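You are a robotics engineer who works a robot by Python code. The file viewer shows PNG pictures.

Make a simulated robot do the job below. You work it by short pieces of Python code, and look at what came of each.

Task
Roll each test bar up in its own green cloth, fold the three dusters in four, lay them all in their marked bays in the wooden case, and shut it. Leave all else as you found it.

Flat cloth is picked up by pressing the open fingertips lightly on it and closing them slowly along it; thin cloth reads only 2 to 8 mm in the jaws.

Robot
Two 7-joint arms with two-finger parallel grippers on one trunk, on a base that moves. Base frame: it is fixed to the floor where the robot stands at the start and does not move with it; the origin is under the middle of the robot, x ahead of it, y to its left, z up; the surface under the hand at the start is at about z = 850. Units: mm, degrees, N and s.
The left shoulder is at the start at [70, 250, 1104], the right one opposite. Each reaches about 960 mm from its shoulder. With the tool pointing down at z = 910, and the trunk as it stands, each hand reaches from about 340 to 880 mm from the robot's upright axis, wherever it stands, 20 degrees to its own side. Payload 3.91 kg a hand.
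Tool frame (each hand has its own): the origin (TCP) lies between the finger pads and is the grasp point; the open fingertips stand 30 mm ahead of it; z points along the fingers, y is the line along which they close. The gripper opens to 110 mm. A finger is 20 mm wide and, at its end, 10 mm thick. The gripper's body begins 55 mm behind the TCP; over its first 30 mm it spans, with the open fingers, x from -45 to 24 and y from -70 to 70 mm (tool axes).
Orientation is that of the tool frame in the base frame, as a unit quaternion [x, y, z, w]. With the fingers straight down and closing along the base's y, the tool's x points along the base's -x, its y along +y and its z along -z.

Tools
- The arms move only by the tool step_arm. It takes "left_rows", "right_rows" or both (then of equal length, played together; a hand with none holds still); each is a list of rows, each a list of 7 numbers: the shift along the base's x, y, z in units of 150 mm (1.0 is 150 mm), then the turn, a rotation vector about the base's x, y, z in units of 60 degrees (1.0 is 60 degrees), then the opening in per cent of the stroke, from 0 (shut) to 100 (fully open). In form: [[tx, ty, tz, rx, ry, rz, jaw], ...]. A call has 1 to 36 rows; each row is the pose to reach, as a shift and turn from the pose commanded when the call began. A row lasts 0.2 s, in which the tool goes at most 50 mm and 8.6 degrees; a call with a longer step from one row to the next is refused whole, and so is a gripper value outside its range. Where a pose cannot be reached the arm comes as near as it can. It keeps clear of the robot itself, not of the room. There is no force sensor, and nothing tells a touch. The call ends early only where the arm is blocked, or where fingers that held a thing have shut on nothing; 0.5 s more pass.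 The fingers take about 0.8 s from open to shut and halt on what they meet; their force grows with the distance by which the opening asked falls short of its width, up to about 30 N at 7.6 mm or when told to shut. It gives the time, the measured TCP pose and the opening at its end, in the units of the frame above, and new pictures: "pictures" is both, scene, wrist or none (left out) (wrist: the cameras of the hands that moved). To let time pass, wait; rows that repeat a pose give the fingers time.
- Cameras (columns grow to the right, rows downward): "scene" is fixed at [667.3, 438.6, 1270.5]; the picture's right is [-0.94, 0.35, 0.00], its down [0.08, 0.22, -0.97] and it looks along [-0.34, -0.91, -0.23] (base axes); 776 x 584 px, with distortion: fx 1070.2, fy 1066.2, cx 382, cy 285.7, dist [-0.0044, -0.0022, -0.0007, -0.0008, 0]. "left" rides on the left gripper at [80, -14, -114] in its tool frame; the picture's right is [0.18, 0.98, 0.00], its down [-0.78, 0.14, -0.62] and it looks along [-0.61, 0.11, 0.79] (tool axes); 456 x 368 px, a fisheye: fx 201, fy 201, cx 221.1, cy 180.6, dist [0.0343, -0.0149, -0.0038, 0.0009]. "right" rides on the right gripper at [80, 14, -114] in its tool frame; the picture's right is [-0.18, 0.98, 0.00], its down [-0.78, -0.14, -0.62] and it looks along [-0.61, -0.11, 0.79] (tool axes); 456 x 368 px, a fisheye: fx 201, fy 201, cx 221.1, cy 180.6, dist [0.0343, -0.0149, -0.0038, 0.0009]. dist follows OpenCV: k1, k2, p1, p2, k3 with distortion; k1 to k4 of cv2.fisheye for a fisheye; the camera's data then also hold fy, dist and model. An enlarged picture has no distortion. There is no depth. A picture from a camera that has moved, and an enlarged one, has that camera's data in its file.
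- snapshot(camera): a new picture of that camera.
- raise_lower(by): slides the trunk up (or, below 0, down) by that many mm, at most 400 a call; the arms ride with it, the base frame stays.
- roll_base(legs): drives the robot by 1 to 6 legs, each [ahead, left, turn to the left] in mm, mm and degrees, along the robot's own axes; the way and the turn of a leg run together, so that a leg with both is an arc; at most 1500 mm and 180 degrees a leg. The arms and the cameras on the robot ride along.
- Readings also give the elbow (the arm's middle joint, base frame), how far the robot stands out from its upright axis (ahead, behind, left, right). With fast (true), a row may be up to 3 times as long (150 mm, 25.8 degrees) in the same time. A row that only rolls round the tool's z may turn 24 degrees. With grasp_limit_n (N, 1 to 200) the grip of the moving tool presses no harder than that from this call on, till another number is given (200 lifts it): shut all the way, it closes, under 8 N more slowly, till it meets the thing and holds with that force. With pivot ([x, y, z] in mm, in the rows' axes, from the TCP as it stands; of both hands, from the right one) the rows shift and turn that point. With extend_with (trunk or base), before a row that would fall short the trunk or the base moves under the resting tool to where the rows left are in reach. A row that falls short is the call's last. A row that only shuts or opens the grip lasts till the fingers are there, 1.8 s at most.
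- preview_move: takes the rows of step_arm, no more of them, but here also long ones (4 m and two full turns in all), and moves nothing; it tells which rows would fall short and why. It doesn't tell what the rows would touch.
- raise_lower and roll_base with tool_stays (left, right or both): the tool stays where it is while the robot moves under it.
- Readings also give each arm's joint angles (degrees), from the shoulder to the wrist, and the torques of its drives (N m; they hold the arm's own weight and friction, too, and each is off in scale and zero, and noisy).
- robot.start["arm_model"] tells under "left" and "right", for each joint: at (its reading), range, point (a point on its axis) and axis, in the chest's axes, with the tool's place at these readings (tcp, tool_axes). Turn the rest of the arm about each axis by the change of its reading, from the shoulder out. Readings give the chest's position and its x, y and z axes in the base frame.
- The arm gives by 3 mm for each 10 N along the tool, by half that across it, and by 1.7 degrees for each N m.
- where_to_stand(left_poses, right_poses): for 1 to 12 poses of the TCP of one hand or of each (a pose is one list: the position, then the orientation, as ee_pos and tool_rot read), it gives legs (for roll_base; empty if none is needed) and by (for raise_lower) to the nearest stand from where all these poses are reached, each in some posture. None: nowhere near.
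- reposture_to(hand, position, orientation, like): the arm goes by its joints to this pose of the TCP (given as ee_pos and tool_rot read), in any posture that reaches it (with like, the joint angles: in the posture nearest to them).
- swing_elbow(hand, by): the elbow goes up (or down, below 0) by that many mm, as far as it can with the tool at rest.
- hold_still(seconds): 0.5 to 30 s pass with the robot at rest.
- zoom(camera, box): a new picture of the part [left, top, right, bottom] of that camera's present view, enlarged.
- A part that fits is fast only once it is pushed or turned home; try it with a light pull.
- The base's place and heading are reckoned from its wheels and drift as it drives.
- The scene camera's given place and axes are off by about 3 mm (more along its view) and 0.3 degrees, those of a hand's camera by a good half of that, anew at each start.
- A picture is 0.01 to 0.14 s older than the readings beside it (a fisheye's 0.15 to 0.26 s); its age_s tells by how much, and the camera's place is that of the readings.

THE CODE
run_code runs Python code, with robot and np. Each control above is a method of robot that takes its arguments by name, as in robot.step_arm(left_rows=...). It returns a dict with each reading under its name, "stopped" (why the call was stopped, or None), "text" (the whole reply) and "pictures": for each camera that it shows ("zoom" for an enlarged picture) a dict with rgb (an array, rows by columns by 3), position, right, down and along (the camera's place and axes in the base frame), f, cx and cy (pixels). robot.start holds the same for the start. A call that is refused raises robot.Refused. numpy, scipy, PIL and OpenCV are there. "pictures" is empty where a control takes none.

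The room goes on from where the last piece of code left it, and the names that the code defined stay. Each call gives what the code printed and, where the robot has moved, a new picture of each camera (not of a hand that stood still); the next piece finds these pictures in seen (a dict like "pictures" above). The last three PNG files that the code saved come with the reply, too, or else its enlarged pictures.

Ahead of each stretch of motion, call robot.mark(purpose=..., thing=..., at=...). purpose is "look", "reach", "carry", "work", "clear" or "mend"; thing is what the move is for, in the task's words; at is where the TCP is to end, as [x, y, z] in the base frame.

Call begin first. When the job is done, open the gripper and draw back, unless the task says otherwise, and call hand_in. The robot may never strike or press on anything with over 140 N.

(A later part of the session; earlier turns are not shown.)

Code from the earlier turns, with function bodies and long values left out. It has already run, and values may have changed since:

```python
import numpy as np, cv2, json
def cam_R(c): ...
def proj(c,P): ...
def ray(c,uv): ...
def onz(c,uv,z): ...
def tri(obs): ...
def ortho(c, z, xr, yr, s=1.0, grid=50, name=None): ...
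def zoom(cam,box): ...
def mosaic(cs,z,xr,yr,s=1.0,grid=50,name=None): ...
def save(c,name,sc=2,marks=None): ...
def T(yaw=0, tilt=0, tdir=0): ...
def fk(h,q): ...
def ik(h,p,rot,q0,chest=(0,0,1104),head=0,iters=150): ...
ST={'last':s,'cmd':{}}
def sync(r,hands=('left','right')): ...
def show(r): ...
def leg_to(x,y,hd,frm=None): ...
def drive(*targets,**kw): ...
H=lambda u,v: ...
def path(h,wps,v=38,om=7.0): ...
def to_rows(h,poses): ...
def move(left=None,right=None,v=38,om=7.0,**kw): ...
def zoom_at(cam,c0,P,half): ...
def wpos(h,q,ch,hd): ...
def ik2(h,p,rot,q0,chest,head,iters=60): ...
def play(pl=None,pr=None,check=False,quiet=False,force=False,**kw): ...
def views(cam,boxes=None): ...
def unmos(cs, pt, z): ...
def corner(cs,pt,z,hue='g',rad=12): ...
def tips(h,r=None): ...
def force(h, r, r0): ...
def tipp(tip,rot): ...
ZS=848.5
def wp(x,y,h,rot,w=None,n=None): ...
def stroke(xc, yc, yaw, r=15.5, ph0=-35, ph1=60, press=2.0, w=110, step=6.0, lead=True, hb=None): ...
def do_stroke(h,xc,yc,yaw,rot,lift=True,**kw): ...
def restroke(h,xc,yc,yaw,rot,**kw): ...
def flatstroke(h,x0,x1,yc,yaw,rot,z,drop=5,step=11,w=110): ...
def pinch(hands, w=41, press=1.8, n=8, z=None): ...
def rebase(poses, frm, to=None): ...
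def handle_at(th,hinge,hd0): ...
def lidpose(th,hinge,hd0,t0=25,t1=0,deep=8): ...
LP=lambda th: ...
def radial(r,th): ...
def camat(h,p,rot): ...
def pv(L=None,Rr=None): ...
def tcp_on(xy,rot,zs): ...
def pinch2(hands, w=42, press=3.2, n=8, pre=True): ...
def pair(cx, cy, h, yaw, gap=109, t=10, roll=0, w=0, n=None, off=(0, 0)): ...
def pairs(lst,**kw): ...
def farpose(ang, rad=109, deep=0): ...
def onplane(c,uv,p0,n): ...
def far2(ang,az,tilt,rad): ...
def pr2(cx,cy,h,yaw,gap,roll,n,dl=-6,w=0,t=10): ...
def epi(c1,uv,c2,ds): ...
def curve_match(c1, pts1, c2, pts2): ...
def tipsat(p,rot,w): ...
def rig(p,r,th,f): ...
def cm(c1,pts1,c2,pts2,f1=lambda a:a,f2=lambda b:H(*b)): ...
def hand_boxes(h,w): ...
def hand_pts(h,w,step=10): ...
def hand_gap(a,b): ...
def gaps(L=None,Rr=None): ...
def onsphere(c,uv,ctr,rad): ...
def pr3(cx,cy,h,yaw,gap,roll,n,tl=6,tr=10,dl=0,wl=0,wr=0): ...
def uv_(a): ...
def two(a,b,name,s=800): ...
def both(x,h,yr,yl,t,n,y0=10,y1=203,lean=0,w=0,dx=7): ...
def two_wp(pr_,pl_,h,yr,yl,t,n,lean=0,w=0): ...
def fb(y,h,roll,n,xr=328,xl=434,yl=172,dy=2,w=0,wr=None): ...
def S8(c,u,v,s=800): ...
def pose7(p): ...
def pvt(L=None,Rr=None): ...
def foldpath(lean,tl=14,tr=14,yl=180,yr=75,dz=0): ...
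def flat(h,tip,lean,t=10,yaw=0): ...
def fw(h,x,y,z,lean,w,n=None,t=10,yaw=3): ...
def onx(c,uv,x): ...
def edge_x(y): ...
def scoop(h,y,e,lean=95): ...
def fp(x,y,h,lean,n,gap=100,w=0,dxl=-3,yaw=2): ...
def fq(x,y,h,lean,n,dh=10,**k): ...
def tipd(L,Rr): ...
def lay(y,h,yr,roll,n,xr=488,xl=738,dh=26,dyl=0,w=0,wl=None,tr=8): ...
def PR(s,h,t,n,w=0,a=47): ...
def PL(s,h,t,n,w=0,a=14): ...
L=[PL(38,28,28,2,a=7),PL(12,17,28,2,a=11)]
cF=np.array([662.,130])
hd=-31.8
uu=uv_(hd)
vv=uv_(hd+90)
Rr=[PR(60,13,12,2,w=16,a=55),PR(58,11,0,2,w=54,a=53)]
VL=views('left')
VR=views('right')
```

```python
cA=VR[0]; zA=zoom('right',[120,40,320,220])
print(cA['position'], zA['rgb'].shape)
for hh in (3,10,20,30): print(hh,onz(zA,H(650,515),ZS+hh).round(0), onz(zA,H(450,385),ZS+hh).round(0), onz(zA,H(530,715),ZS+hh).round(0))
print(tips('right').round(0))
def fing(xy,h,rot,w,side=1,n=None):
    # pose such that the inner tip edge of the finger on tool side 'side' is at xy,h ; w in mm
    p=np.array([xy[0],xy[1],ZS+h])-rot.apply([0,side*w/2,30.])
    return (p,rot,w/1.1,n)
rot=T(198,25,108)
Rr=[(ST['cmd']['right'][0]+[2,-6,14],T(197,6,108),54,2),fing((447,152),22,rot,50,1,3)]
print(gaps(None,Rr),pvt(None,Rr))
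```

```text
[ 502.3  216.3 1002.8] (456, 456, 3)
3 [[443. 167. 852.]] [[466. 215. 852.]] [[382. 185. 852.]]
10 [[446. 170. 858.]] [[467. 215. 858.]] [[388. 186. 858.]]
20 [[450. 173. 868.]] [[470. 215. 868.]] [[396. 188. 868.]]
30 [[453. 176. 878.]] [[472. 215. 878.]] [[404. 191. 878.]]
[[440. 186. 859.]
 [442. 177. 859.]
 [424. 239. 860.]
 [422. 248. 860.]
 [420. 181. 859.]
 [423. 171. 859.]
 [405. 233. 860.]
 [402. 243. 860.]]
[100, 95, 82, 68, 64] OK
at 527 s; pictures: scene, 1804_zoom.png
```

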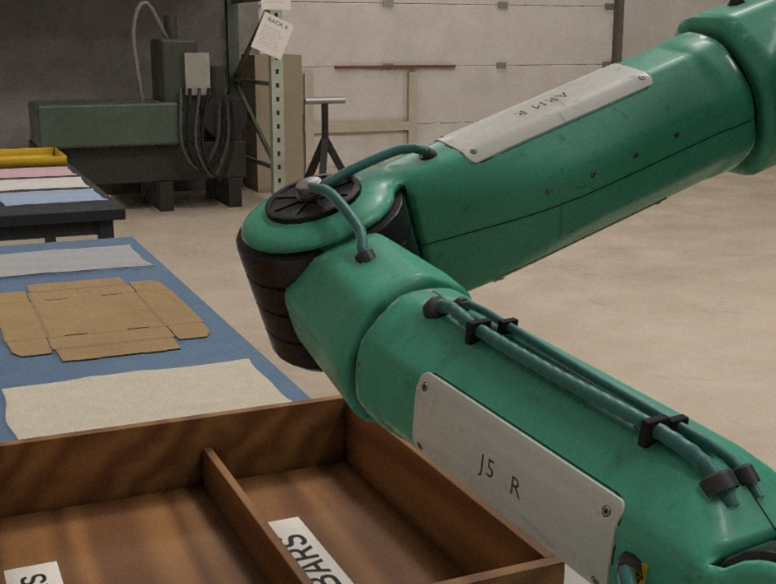

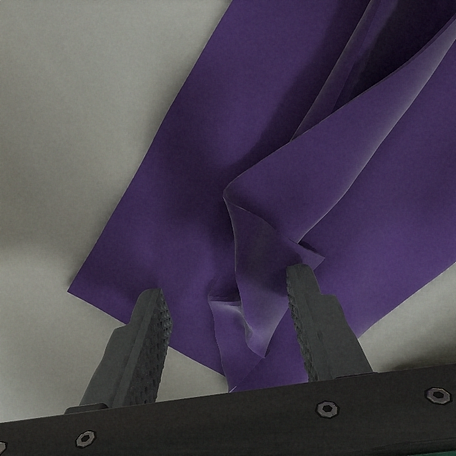

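```python
robot.mark(purpose='mend',thing='purple duster',at=list(Rr[-1][0]))
move(None,Rr)
VR=views('right'); zB=zoom('right',[120,40,320,220]); save(VR[0],'a.png',2)
save(zB,'b.png',2)
mosaic(VR,ZS+2,(300,720),(-40,340),2,50,'c.png'); print(VR[0]['position'])
```

```text
t 529.0 stopped None base [25.2, 77.9, 1.8] chest z 1263.3
  left [655.9, 129.6, 892.2] err [-0.4 -0.5  0.2] rot err 0.3 w 1.7 q [68, 21, -85, 71, 99, -72, -156] elb [439, 470, 1126]
  right [442.8, 160.5, 908.7] err [-1.1 -1.   0.4] rot err 0.2 w 45.2 q [66, 22, -92, 110, 73, -63, -109] elb [452, -286, 1109]
[ 536.9  125.3 1005.3]
at 529 s; pictures: scene, right, a.png, b.png, c.png
```

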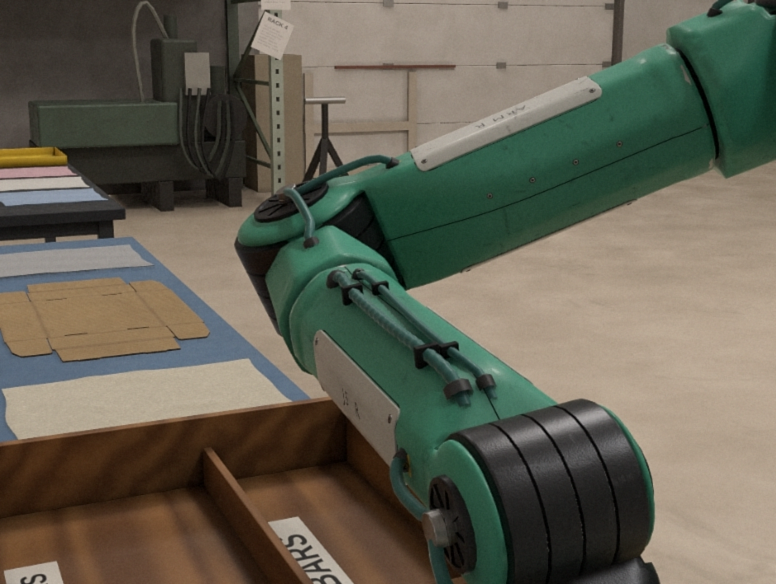

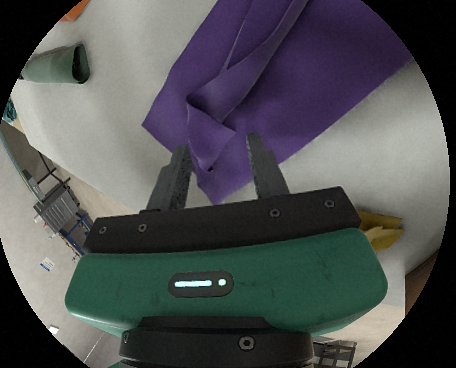

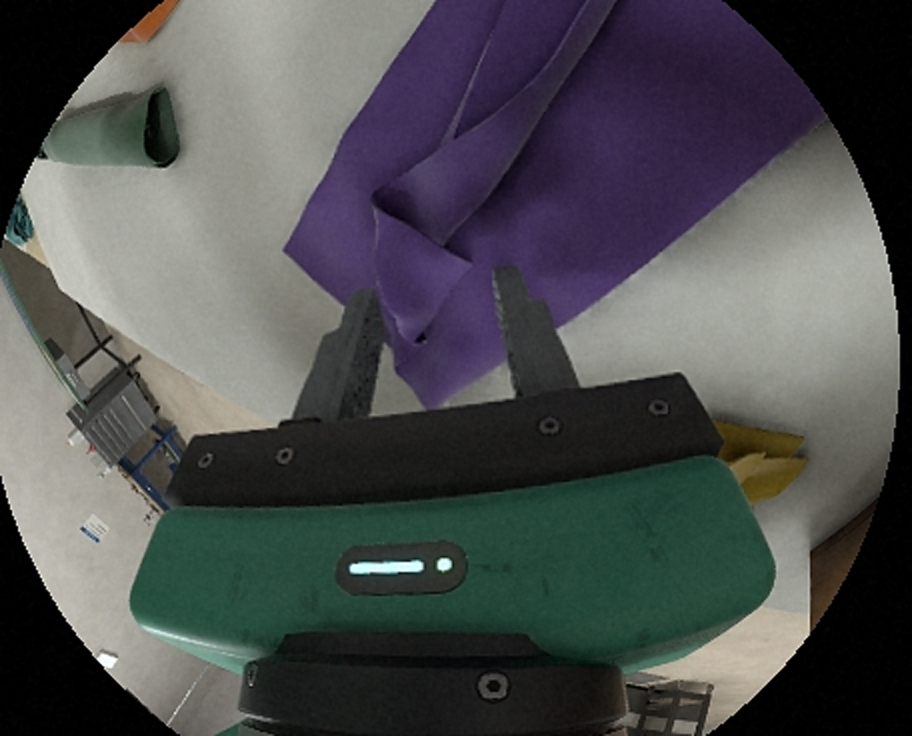

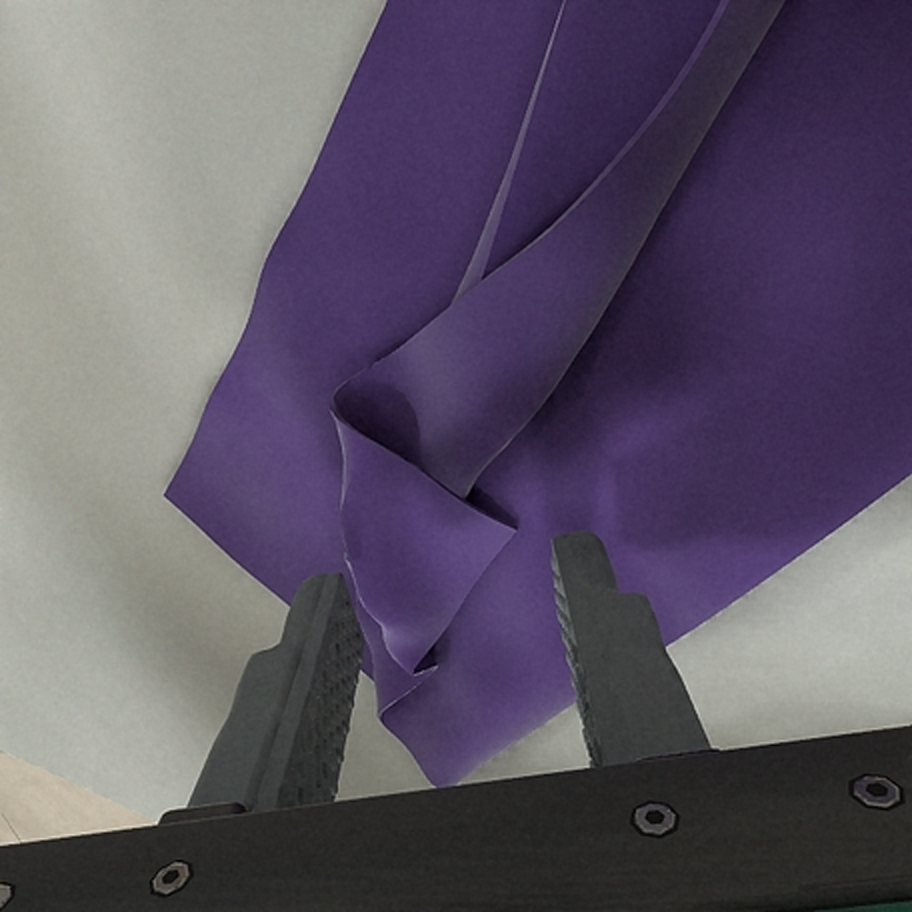

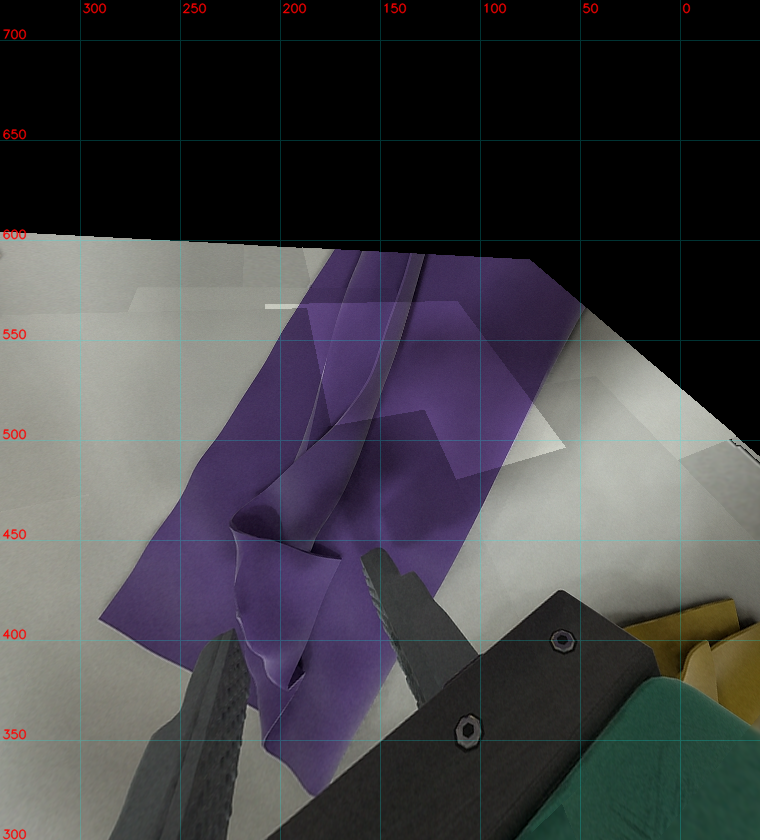

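```python
for nm,a,b in [('tip',(650,515),(517,529)),('A',(447,385),(331,408)),('C',(530,715),(416,674)),('botcorner',(136,581),(165,494)),('ridge x ear',(598,486),(467,497))]:
    P,e=tri([(zA,H(*a)),(zB,H(*b))]); print(nm,P-[0,0,ZS],e)
save(zoom('right',[180,90,260,170]),'a.png',2)
```

```text
tip [443.8 168.4   6.4] [0.4 0.4]
A [467.4 215.2  17.9] [1.9 1.9]
C [393.3 187.9  17.9] [0.5 0.5]
botcorner [415.  285.4   6.2] [0.2 0.2]
ridge x ear [449.8 181.9   9. ] [0.6 0.6]
at 529 s; pictures: a.png
```

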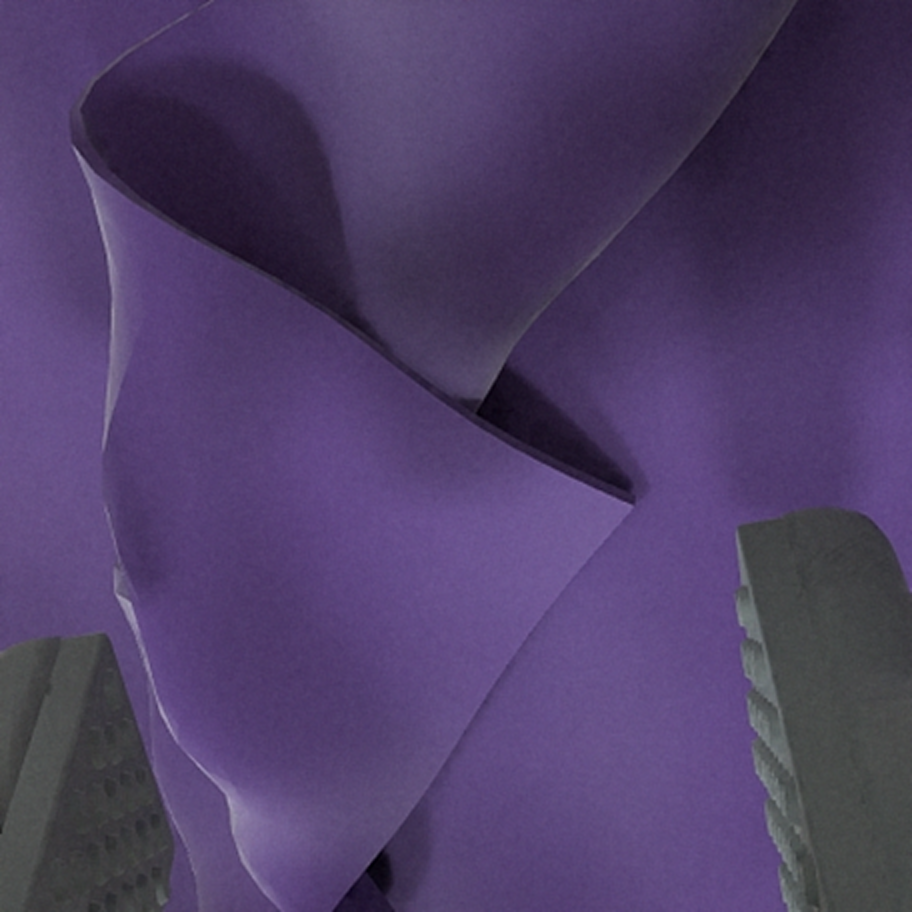

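```python
rot=T(200,8,110); q=(435,187.3)
Rr=[fing(q,24,rot,30,-1,3),fing(q,6.5,rot,29,-1,3),fing(q,6,rot,16,-1,3),fing(q,6,rot,0,-1,4)]
print(gaps(None,Rr),pvt(None,Rr))
move(None,Rr)
VR=views('right'); save(zoom('right',[150,70,290,200]),'a.png',2)
```

```text
[65, 69, 71, 70, 68, 68, 69, 70, 71, 72, 74, 75, 76] OK
t 532.0 stopped None base [25.2, 77.9, 1.8] chest z 1263.3
  left [655.8, 129.4, 892.3] err [-0.5 -0.7  0.3] rot err 0.3 w 1.7 q [68, 21, -85, 71, 99, -72, -156] elb [439, 470, 1126]
  right [435.7, 182.6, 884.2] err [-0.7 -0.8 -0. ] rot err 0.3 w 1.9 q [70, 10, -99, 104, 69, -76, -102] elb [475, -208, 1124]
at 532 s; pictures: scene, right, a.png
```

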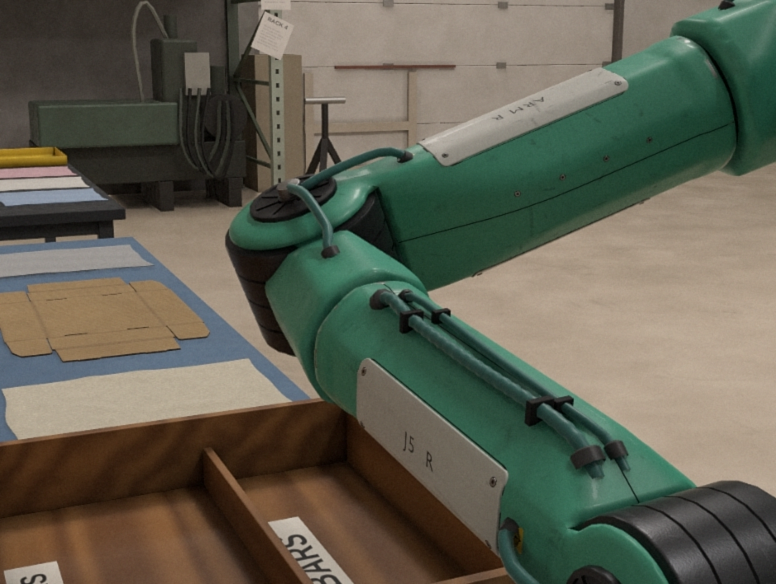

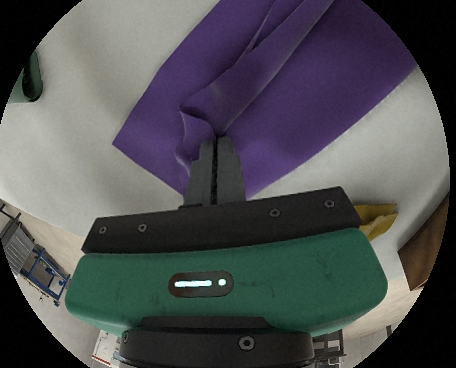

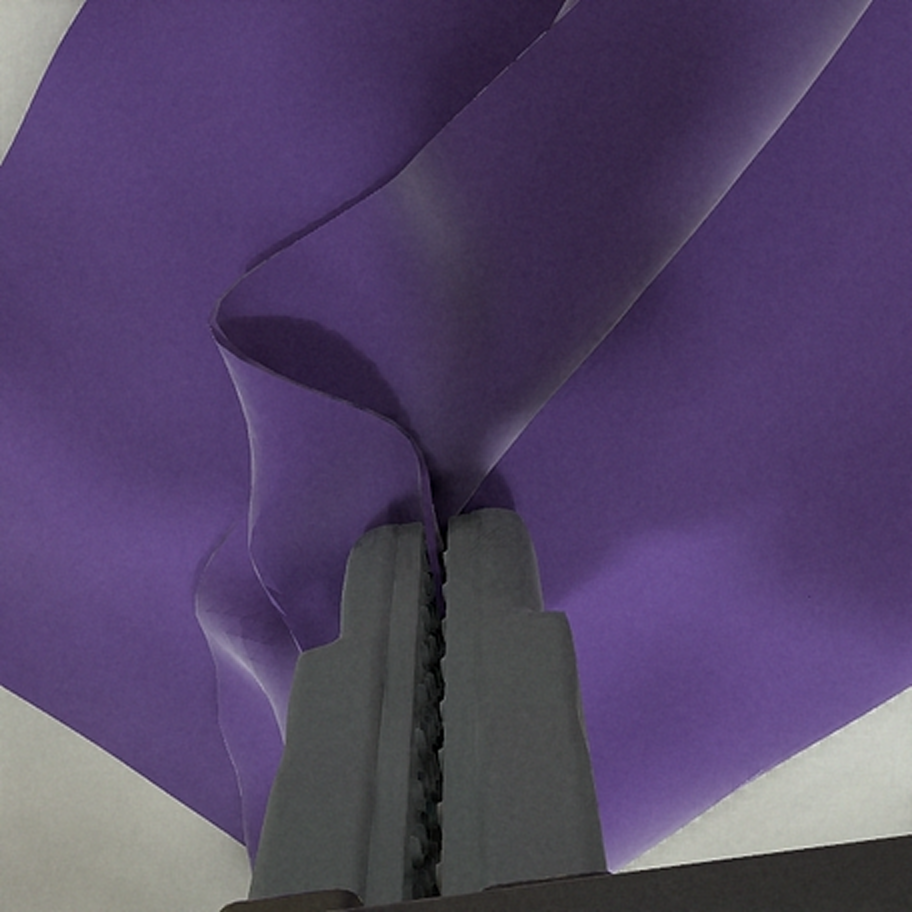

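```python
Rr=[wp(432,200,32,T(200,0,290),0,2),wp(426,238,44,T(200,10,290),0,3),wp(422,268,26,T(200,22,290),0,3)]
L=[PL(14,24,26,2,a=12),PL(12,30,26,3,a=12),PL(8,24,28,3,a=12)]
print(tipd(L,Rr),gaps(L,Rr),pvt(L,Rr))
if min(gaps(L,Rr))>10 and pvt(L,Rr)=='OK' and max(tipd(L,Rr))<=276:
    move(L,Rr)
    VL=views('left'); VR=views('right')
    two(VL[0],VR[0],'a.png')
    mosaic(VL,ZS+2,(380,800),(-100,280),2,50,'b.png')
    mosaic(VR,ZS+2,(300,720),(-40,340),2,50,'c.png')
```

```text
[224, 226, 231, 239, 247, 254, 261, 265] [81, 90, 101, 115, 128, 142, 157, 166] OK
t 534.1 stopped None base [25.2, 77.9, 1.7] chest z 1263.5
  left [654.2, 141.3, 899.3] err [-0.8 -0.2  0.3] rot err 0.3 w 1.7 q [69, 22, -84, 71, 100, -75, -159] elb [438, 475, 1129]
  right [417.3, 278.7, 902.3] err [-0.9  0.1 -0. ] rot err 0.1 w 1.9 q [75, -19, -105, 81, 75, -100, -96] elb [457, -11, 1163]
at 534 s; pictures: scene, right, left, a.png, b.png, c.png
```

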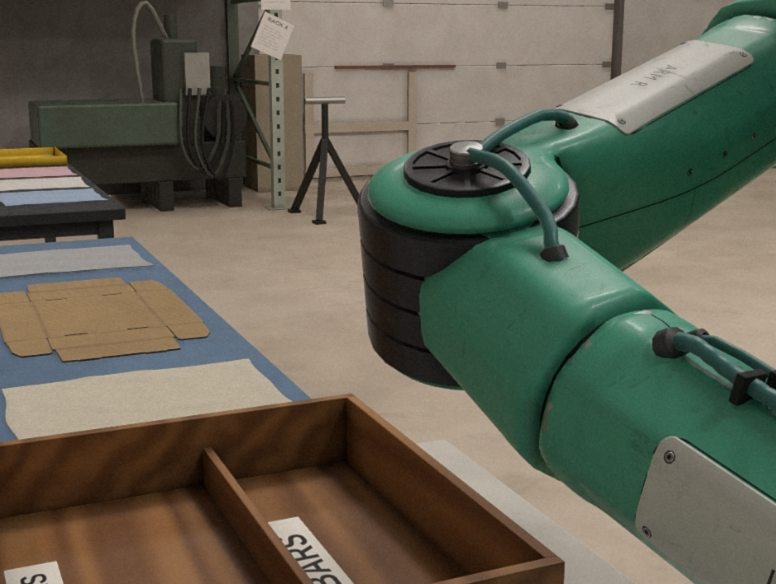

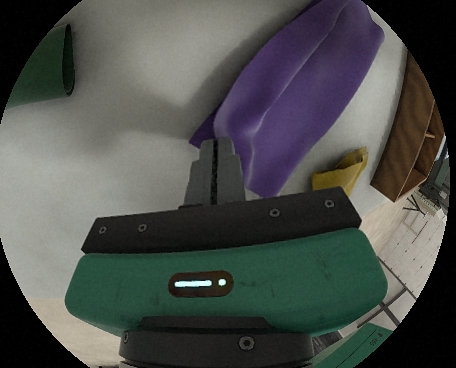

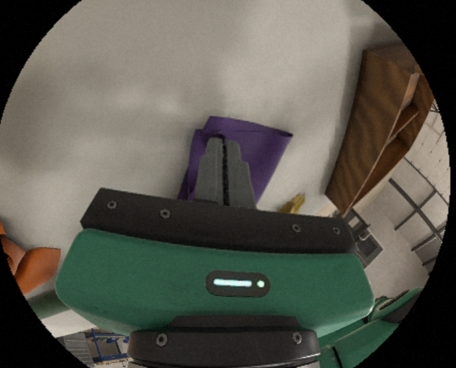

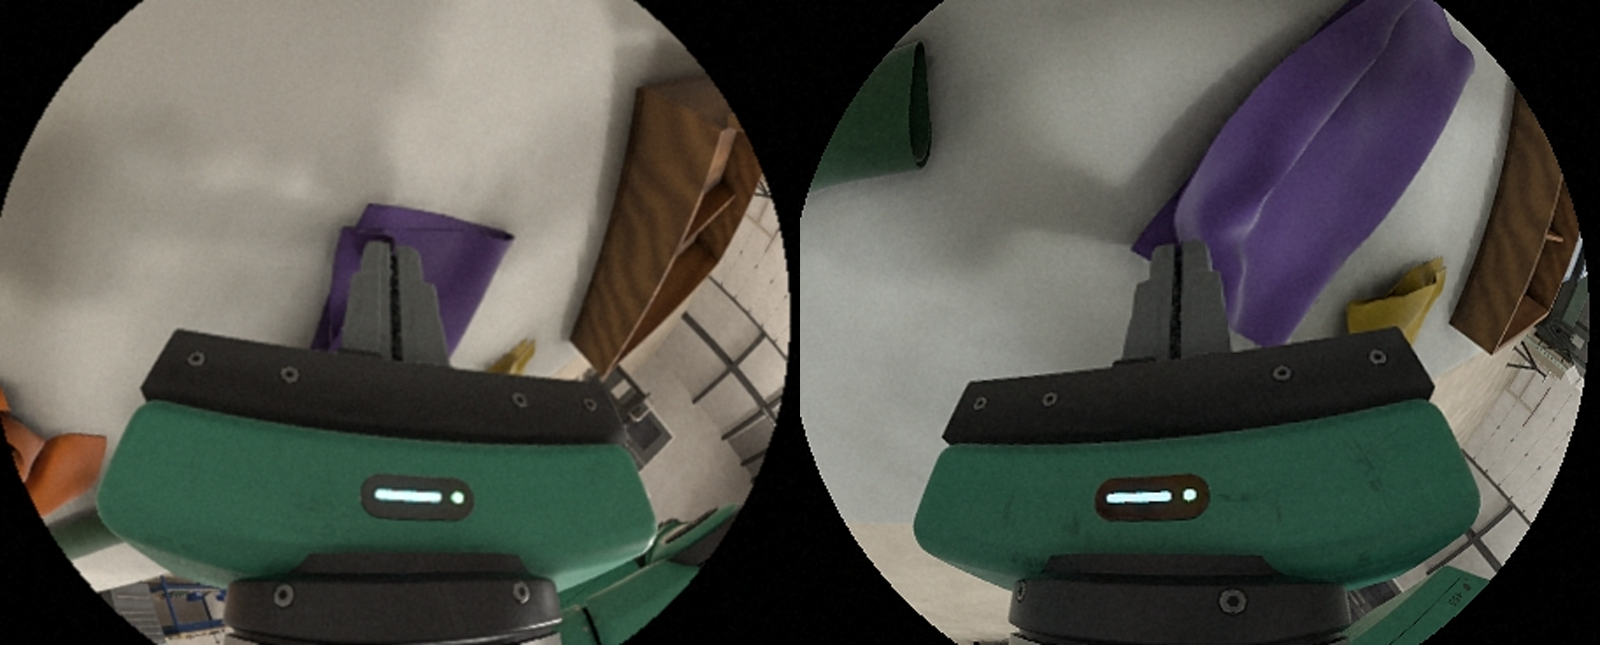

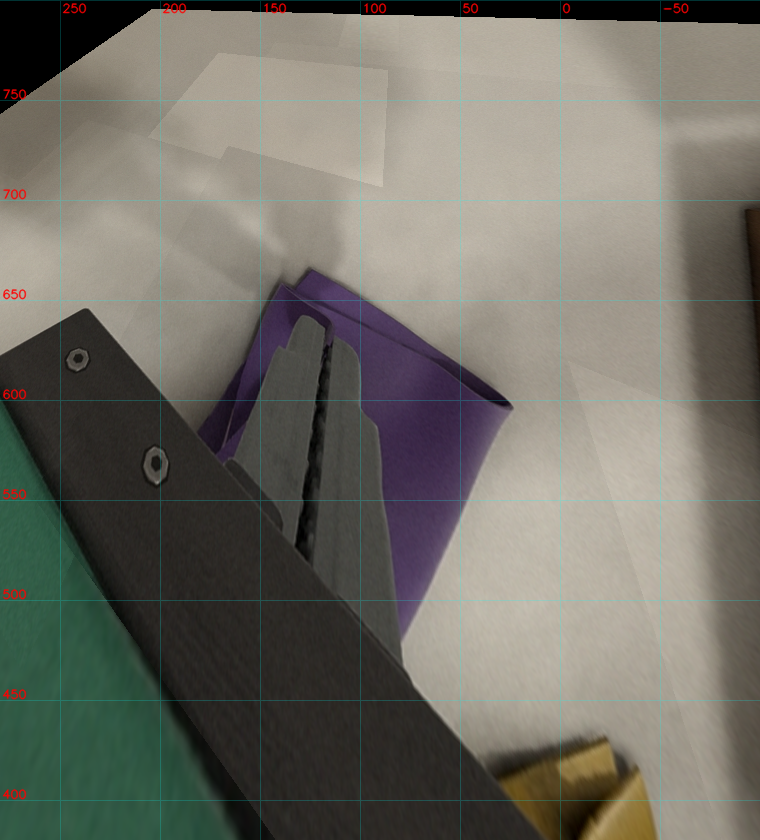

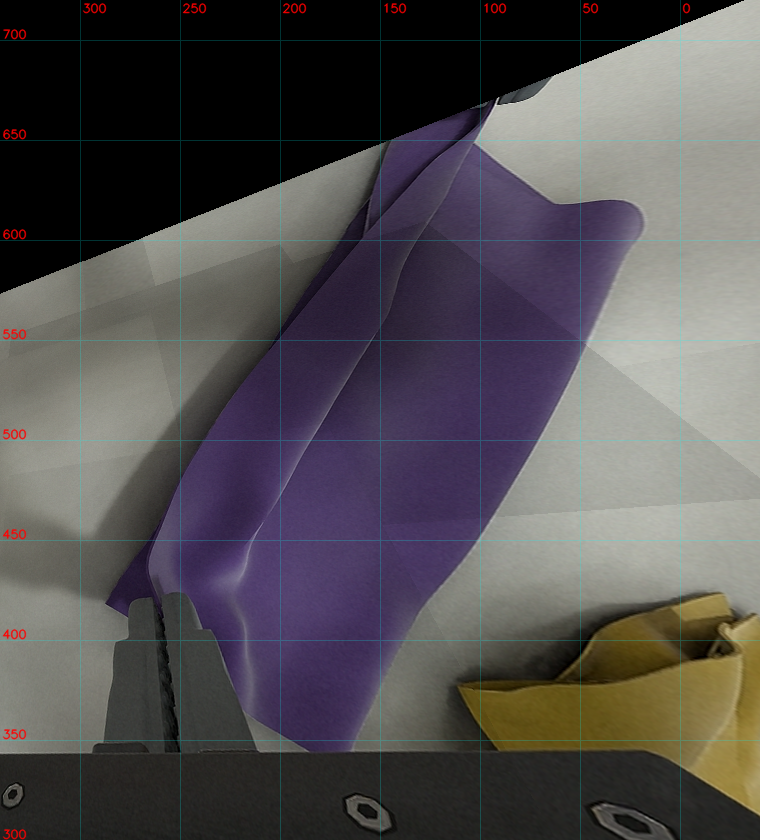

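```python
cF=np.array([666.,125]); cN=np.array([418.,287]); hd=-33.1; uu=uv_(hd); vv=uv_(hd+90)
def PL(s,h,t,n,w=0,a=14): p=cF-a*uu-s*vv; return wp(p[0],p[1],h,T(194+hd,abs(t),270+hd if t>=0 else 90+hd),w,n)
def PR(s,h,t,n,w=0,a=14): p=cN+a*uu-s*vv; return wp(p[0],p[1],h,T(224+hd,abs(t),280+hd if t>=0 else 100+hd),w,n)
L=[PL(50,100,16,2,a=14),PL(125,156,2,3,a=14),PL(180,122,-10,2,a=14),PL(216,82,-18,2,a=14)]
Rr=[PR(52,92,14,2,a=13),PR(120,144,2,3,a=12),PR(168,124,-6,2,a=12),PR(194,100,-10,2,a=13)]
print(tipd(L,Rr),gaps(L,Rr),pvt(L,Rr))
if min(gaps(L,Rr))>10 and pvt(L,Rr)=='OK' and max(tipd(L,Rr))<=276:
    robot.mark(purpose='mend',thing='purple duster',at=list(L[-1][0]))
    move(L,Rr)
    VL=views('left'); VR=views('right')
    two(VL[0],VR[0],'a.png')
    mosaic(VL,ZS+2,(380,800),(-100,280),2,50,'b.png')
    mosaic(VR,ZS+2,(250,670),(-40,340),2,50,'c.png')
```

```text
[266, 268, 269, 269, 270, 271, 271, 271, 270, 271] [154, 140, 128, 127, 126, 126, 125, 127, 130, 133] left hand would fall short: row 9, 10 (row 9: the arm would meet the other arm; short by 17.0 mm and 2.0 degrees; the last pose is in reach with the t
at 534 s; pictures: scene
```

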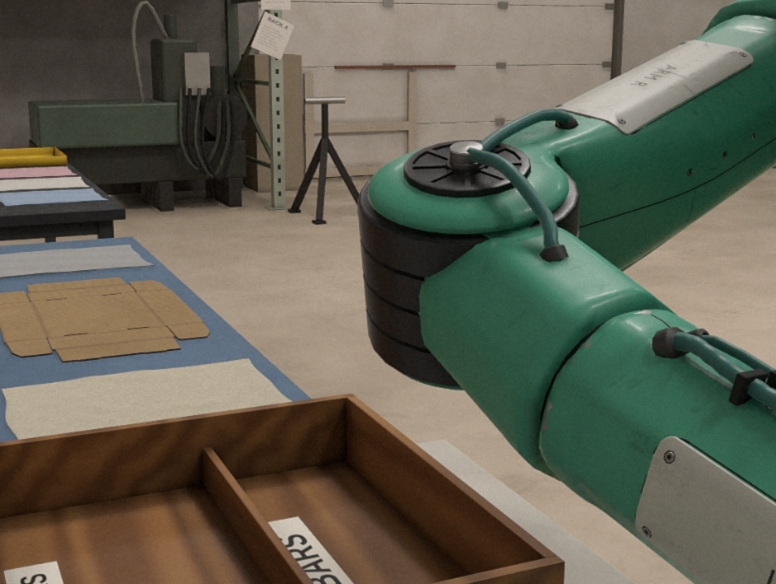

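```python
def QL(y,h,t,n,w=0,x=722,yaw=182): return wp(x,y,h,T(yaw,abs(t),270 if t>=0 else 90),w,n)
def QR(y,h,t,n,w=0,x=451,yaw=205): return wp(x,y,h,T(yaw,abs(t),275 if t>=0 else 95),w,n)
L=[PL(44,104,16,2,a=14),PL(70,200,4,3,a=10),QL(165,300,0,4,x=682,yaw=170),QL(262,312,0,3,x=720,yaw=180)]
Rr=[PR(46,98,14,2,a=13),PR(70,196,4,3,a=17),QR(250,300,0,4,x=425,yaw=198),QR(270,312,0,3,x=449,yaw=204)]
print(tipd(L,Rr),gaps(L,Rr),pvt(L,Rr))
if min(gaps(L,Rr))>10 and pvt(L,Rr)=='OK' and max(tipd(L,Rr))<=276:
    robot.mark(purpose='mend',thing='purple duster',at=list(L[-1][0]))
    move(L,Rr)
    VL=views('left'); VR=views('right')
    two(VL[0],VR[0],'a.png')
    mosaic(VL,ZS+2,(380,800),(80,460),2,50,'b.png')
    mosaic(VR,ZS+2,(380,800),(80,460),2,50,'c.png')
```

```text
[266, 268, 269, 269, 269, 269, 269, 270, 270, 271, 269, 269, 271] [154, 139, 128, 126, 125, 125, 124, 123, 121, 120, 116, 115, 116] OK
t 537.3 stopped None base [25.2, 77.8, 1.7] chest z 1264.2
  left [719.5, 261.0, 1190.7] err [-0.5 -1.   0.2] rot err 0.3 w 1.7 q [99, 27, -86, 74, 95, -100, -134] elb [445, 507, 1321]
  right [448.9, 268.9, 1190.7] err [-0.1 -1.1  0.2] rot err 0.3 w 1.9 q [97, -6, -79, 92, 97, -99, -103] elb [492, -95, 1319]
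at 538 s; pictures: scene, right, left, a.png, b.png, c.png
```

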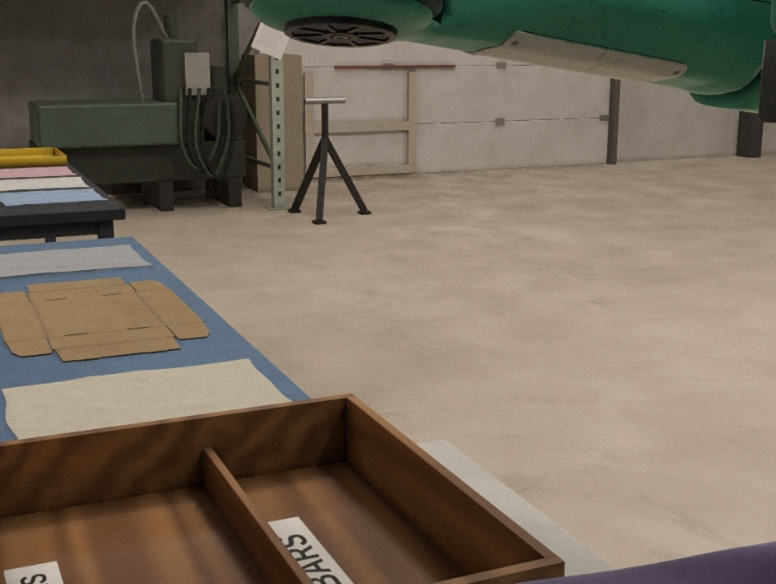

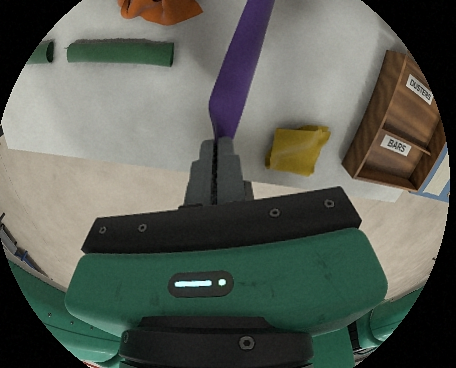

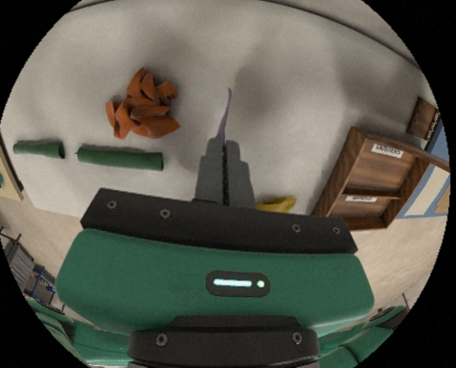

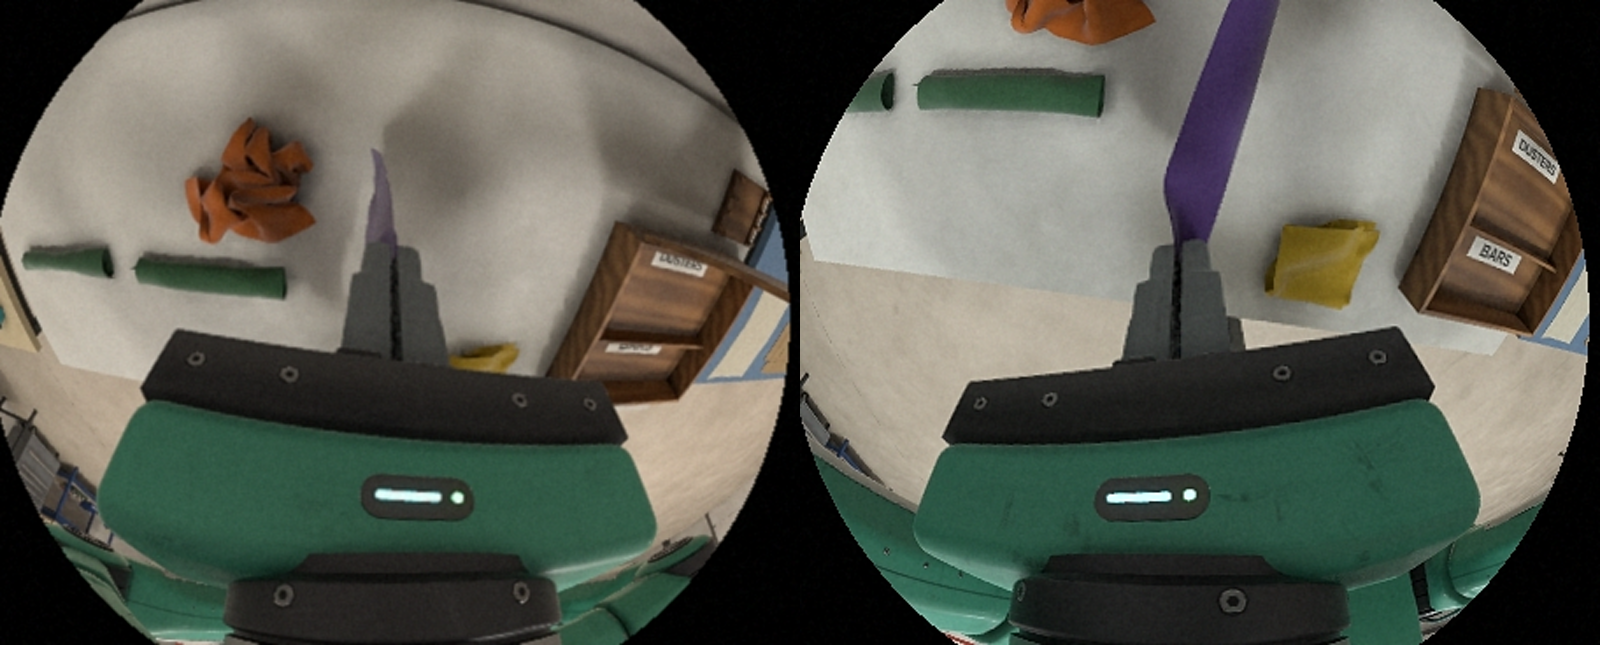

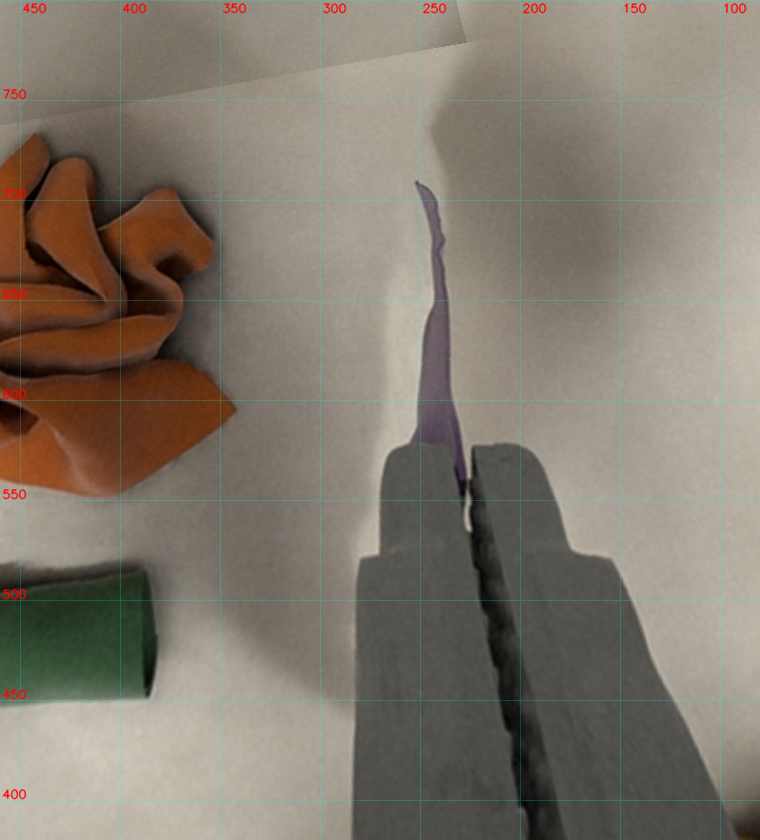

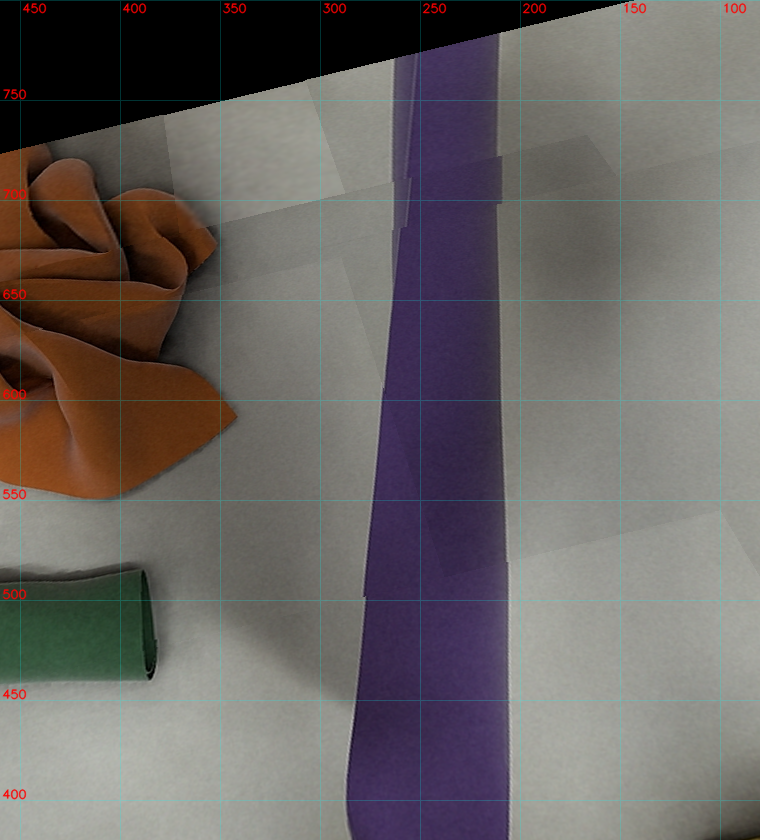

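```python
def QL(y,h,t,n,w=0,x=729,yaw=181): return wp(x,y,h,T(yaw,abs(t),270 if t>=0 else 90),w,n)
def QR(y,h,t,n,w=0,x=457,yaw=204): return wp(x,y,h,T(yaw,abs(t),275 if t>=0 else 95),w,n)
pp=[(244,286,0,2),(206,250,0,2),(152,196,-4,2),(98,138,-8,2),(52,86,-12,2),(22,56,-14,2)]
L=[QL(*p) for p in pp]; Rr=[QR(p[0]+2,*p[1:]) for p in pp]
print(tipd(L,Rr),gaps(L,Rr),pvt(L,Rr))
if min(gaps(L,Rr))>10 and pvt(L,Rr)=='OK' and max(tipd(L,Rr))<=276:
    robot.mark(purpose='work',thing='purple duster',at=list(L[-1][0]))
    move(L,Rr)
    VL=views('left'); VR=views('right')
    two(VL[0],VR[0],'a.png')
    mosaic(VL,ZS+2,(380,800),(-40,340),2,50,'b.png')
    mosaic(VR,ZS+2,(380,800),(-40,340),2,50,'c.png')
```

```text
[272, 272, 272, 272, 272, 272, 272, 272, 272, 272, 272, 272] [116, 117, 117, 117, 116, 116, 116, 115, 115, 114, 114, 114] OK
t 543.3 stopped None base [25.2, 77.9, 1.7] chest z 1264.3
  left [728.4, 11.8, 933.5] err [-0.6 -2.9 -0.1] rot err 0.2 w 1.7 q [80, -14, -100, 35, 81, -88, -129] elb [469, 227, 1197]
  right [456.9, 14.1, 933.6] err [-0.7 -2.7 -0. ] rot err 0.2 w 1.9 q [71, 39, -93, 123, 71, -72, -119] elb [412, -396, 1157]
at 543 s; pictures: scene, right, left, a.png, b.png, c.png
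```

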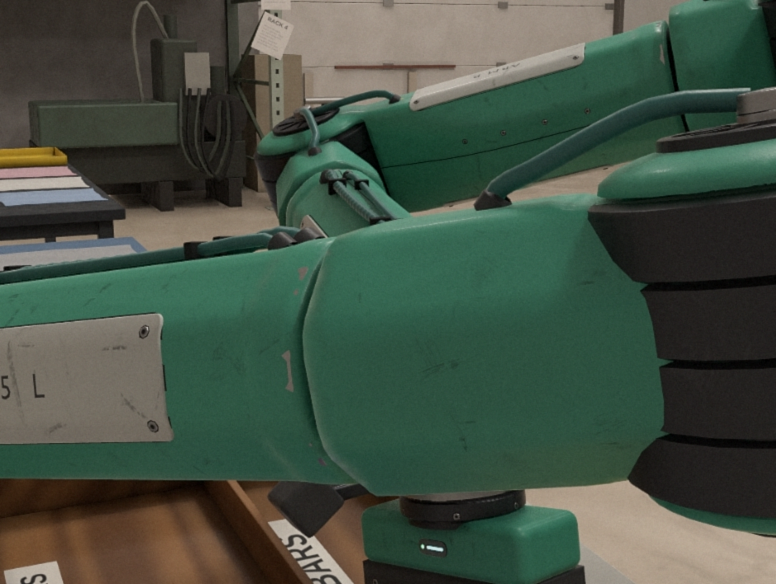

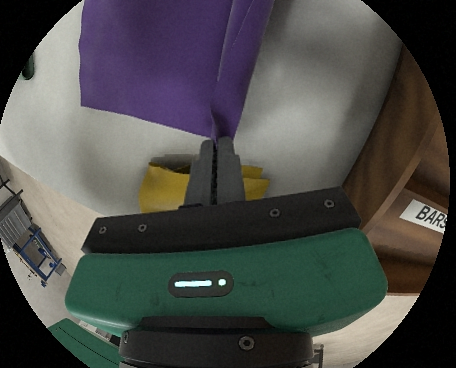

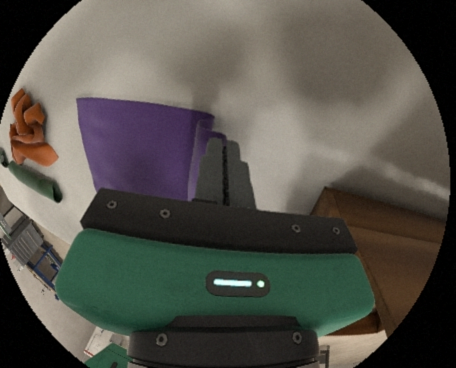

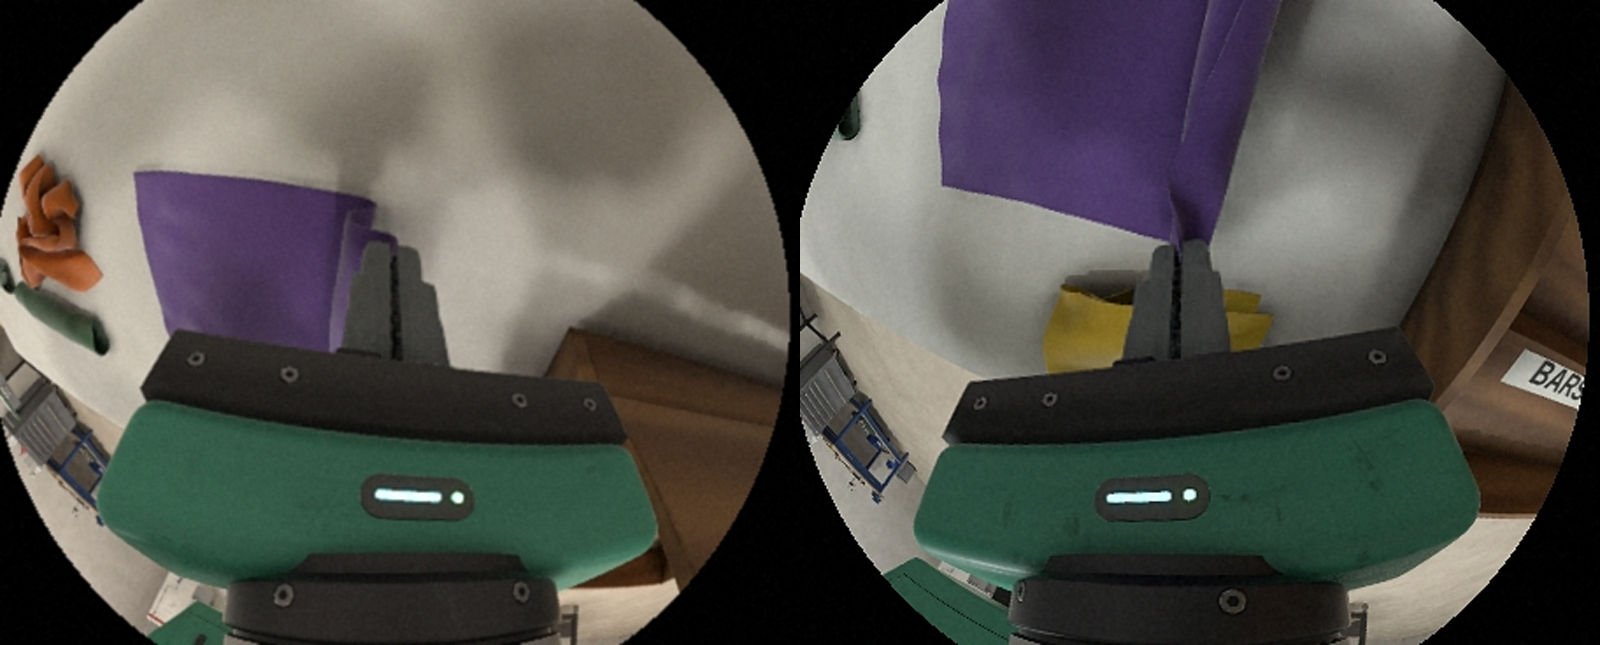

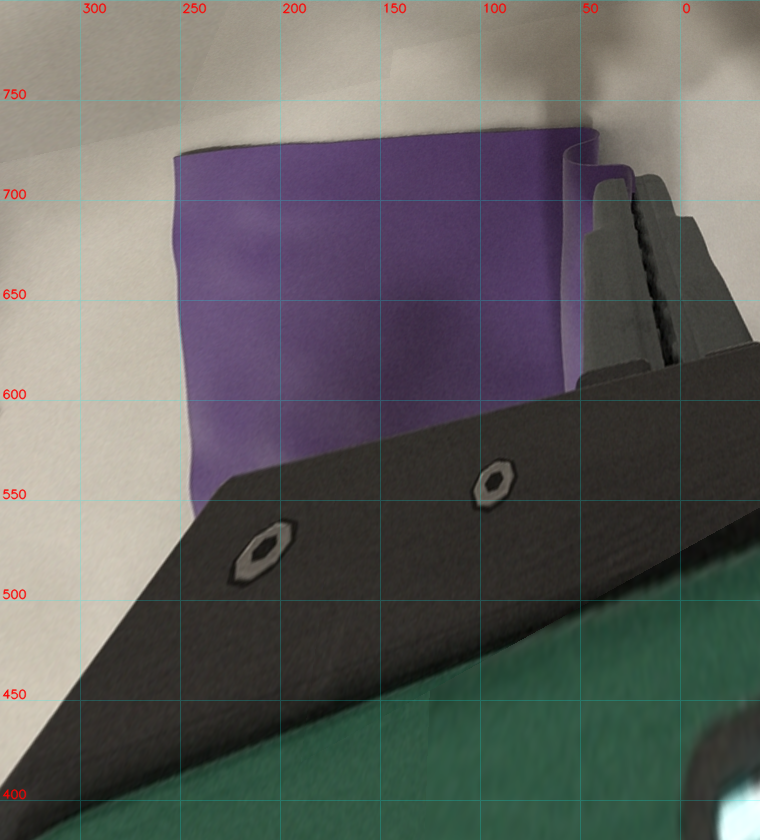

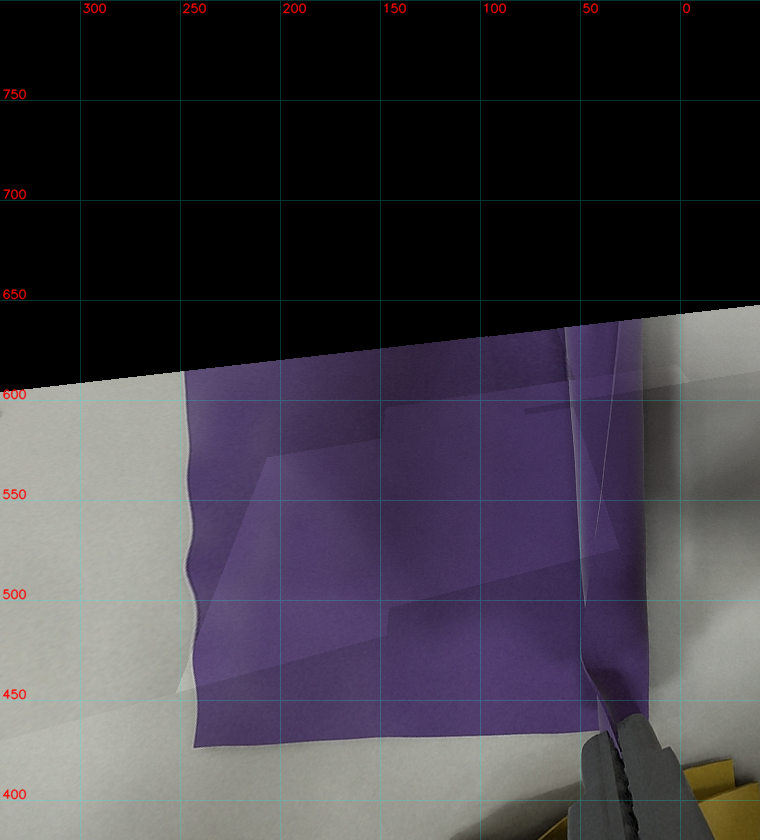

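```python
cF=np.array([722.,253]); cN=np.array([426.,243]); hd=2.0; uu=uv_(hd); vv=uv_(hd+90)
def PL(s,h,t,n,w=0,a=8): p=cF-a*uu-s*vv; return wp(p[0],p[1],h,T(181,abs(t),272 if t>=0 else 92),w,n)
def PR(s,h,t,n,w=0,a=15): p=cN+a*uu-s*vv; return wp(p[0],p[1],h,T(204,abs(t),277 if t>=0 else 97),w,n)
L=[PL(266,48,-14,2,a=4),PL(215,96,-6,3,a=6),PL(168,130,2,2),PL(132,108,12,2),PL(98,76,22,2)]
Rr=[PR(250,52,-14,2,a=21),PR(208,92,-6,3,a=18),PR(162,130,2,2),PR(128,110,12,2),PR(94,80,20,2)]
print(tipd(L,Rr),gaps(L,Rr),pvt(L,Rr))
if min(gaps(L,Rr))>10 and pvt(L,Rr)=='OK' and max(tipd(L,Rr))<=276:
    robot.mark(purpose='work',thing='purple duster',at=list(L[-1][0]))
    move(L,Rr)
    VL=views('left'); VR=views('right')
    two(VL[0],VR[0],'a.png')
    mosaic(VL,ZS+2,(380,800),(-40,340),2,50,'b.png')
    mosaic(VR,ZS+2,(380,800),(-40,340),2,50,'c.png')
```

```text
[272, 272, 272, 272, 272, 273, 273, 273, 273, 273, 273] [114, 113, 114, 115, 116, 117, 118, 119, 120, 121, 122] OK
t 546.0 stopped None base [25.2, 77.9, 1.7] chest z 1263.0
  left [715.7, 166.4, 952.9] err [-1.3  0.4  0.6] rot err 0.2 w 1.7 q [68, 24, -72, 74, 83, -76, -136] elb [434, 484, 1127]
  right [442.1, 159.3, 957.2] err [-0.9 -0.5  0.5] rot err 0.2 w 1.9 q [81, 0, -101, 101, 81, -101, -100] elb [496, -138, 1198]
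at 546 s; pictures: scene, right, left, a.png, b.png, c.png
```

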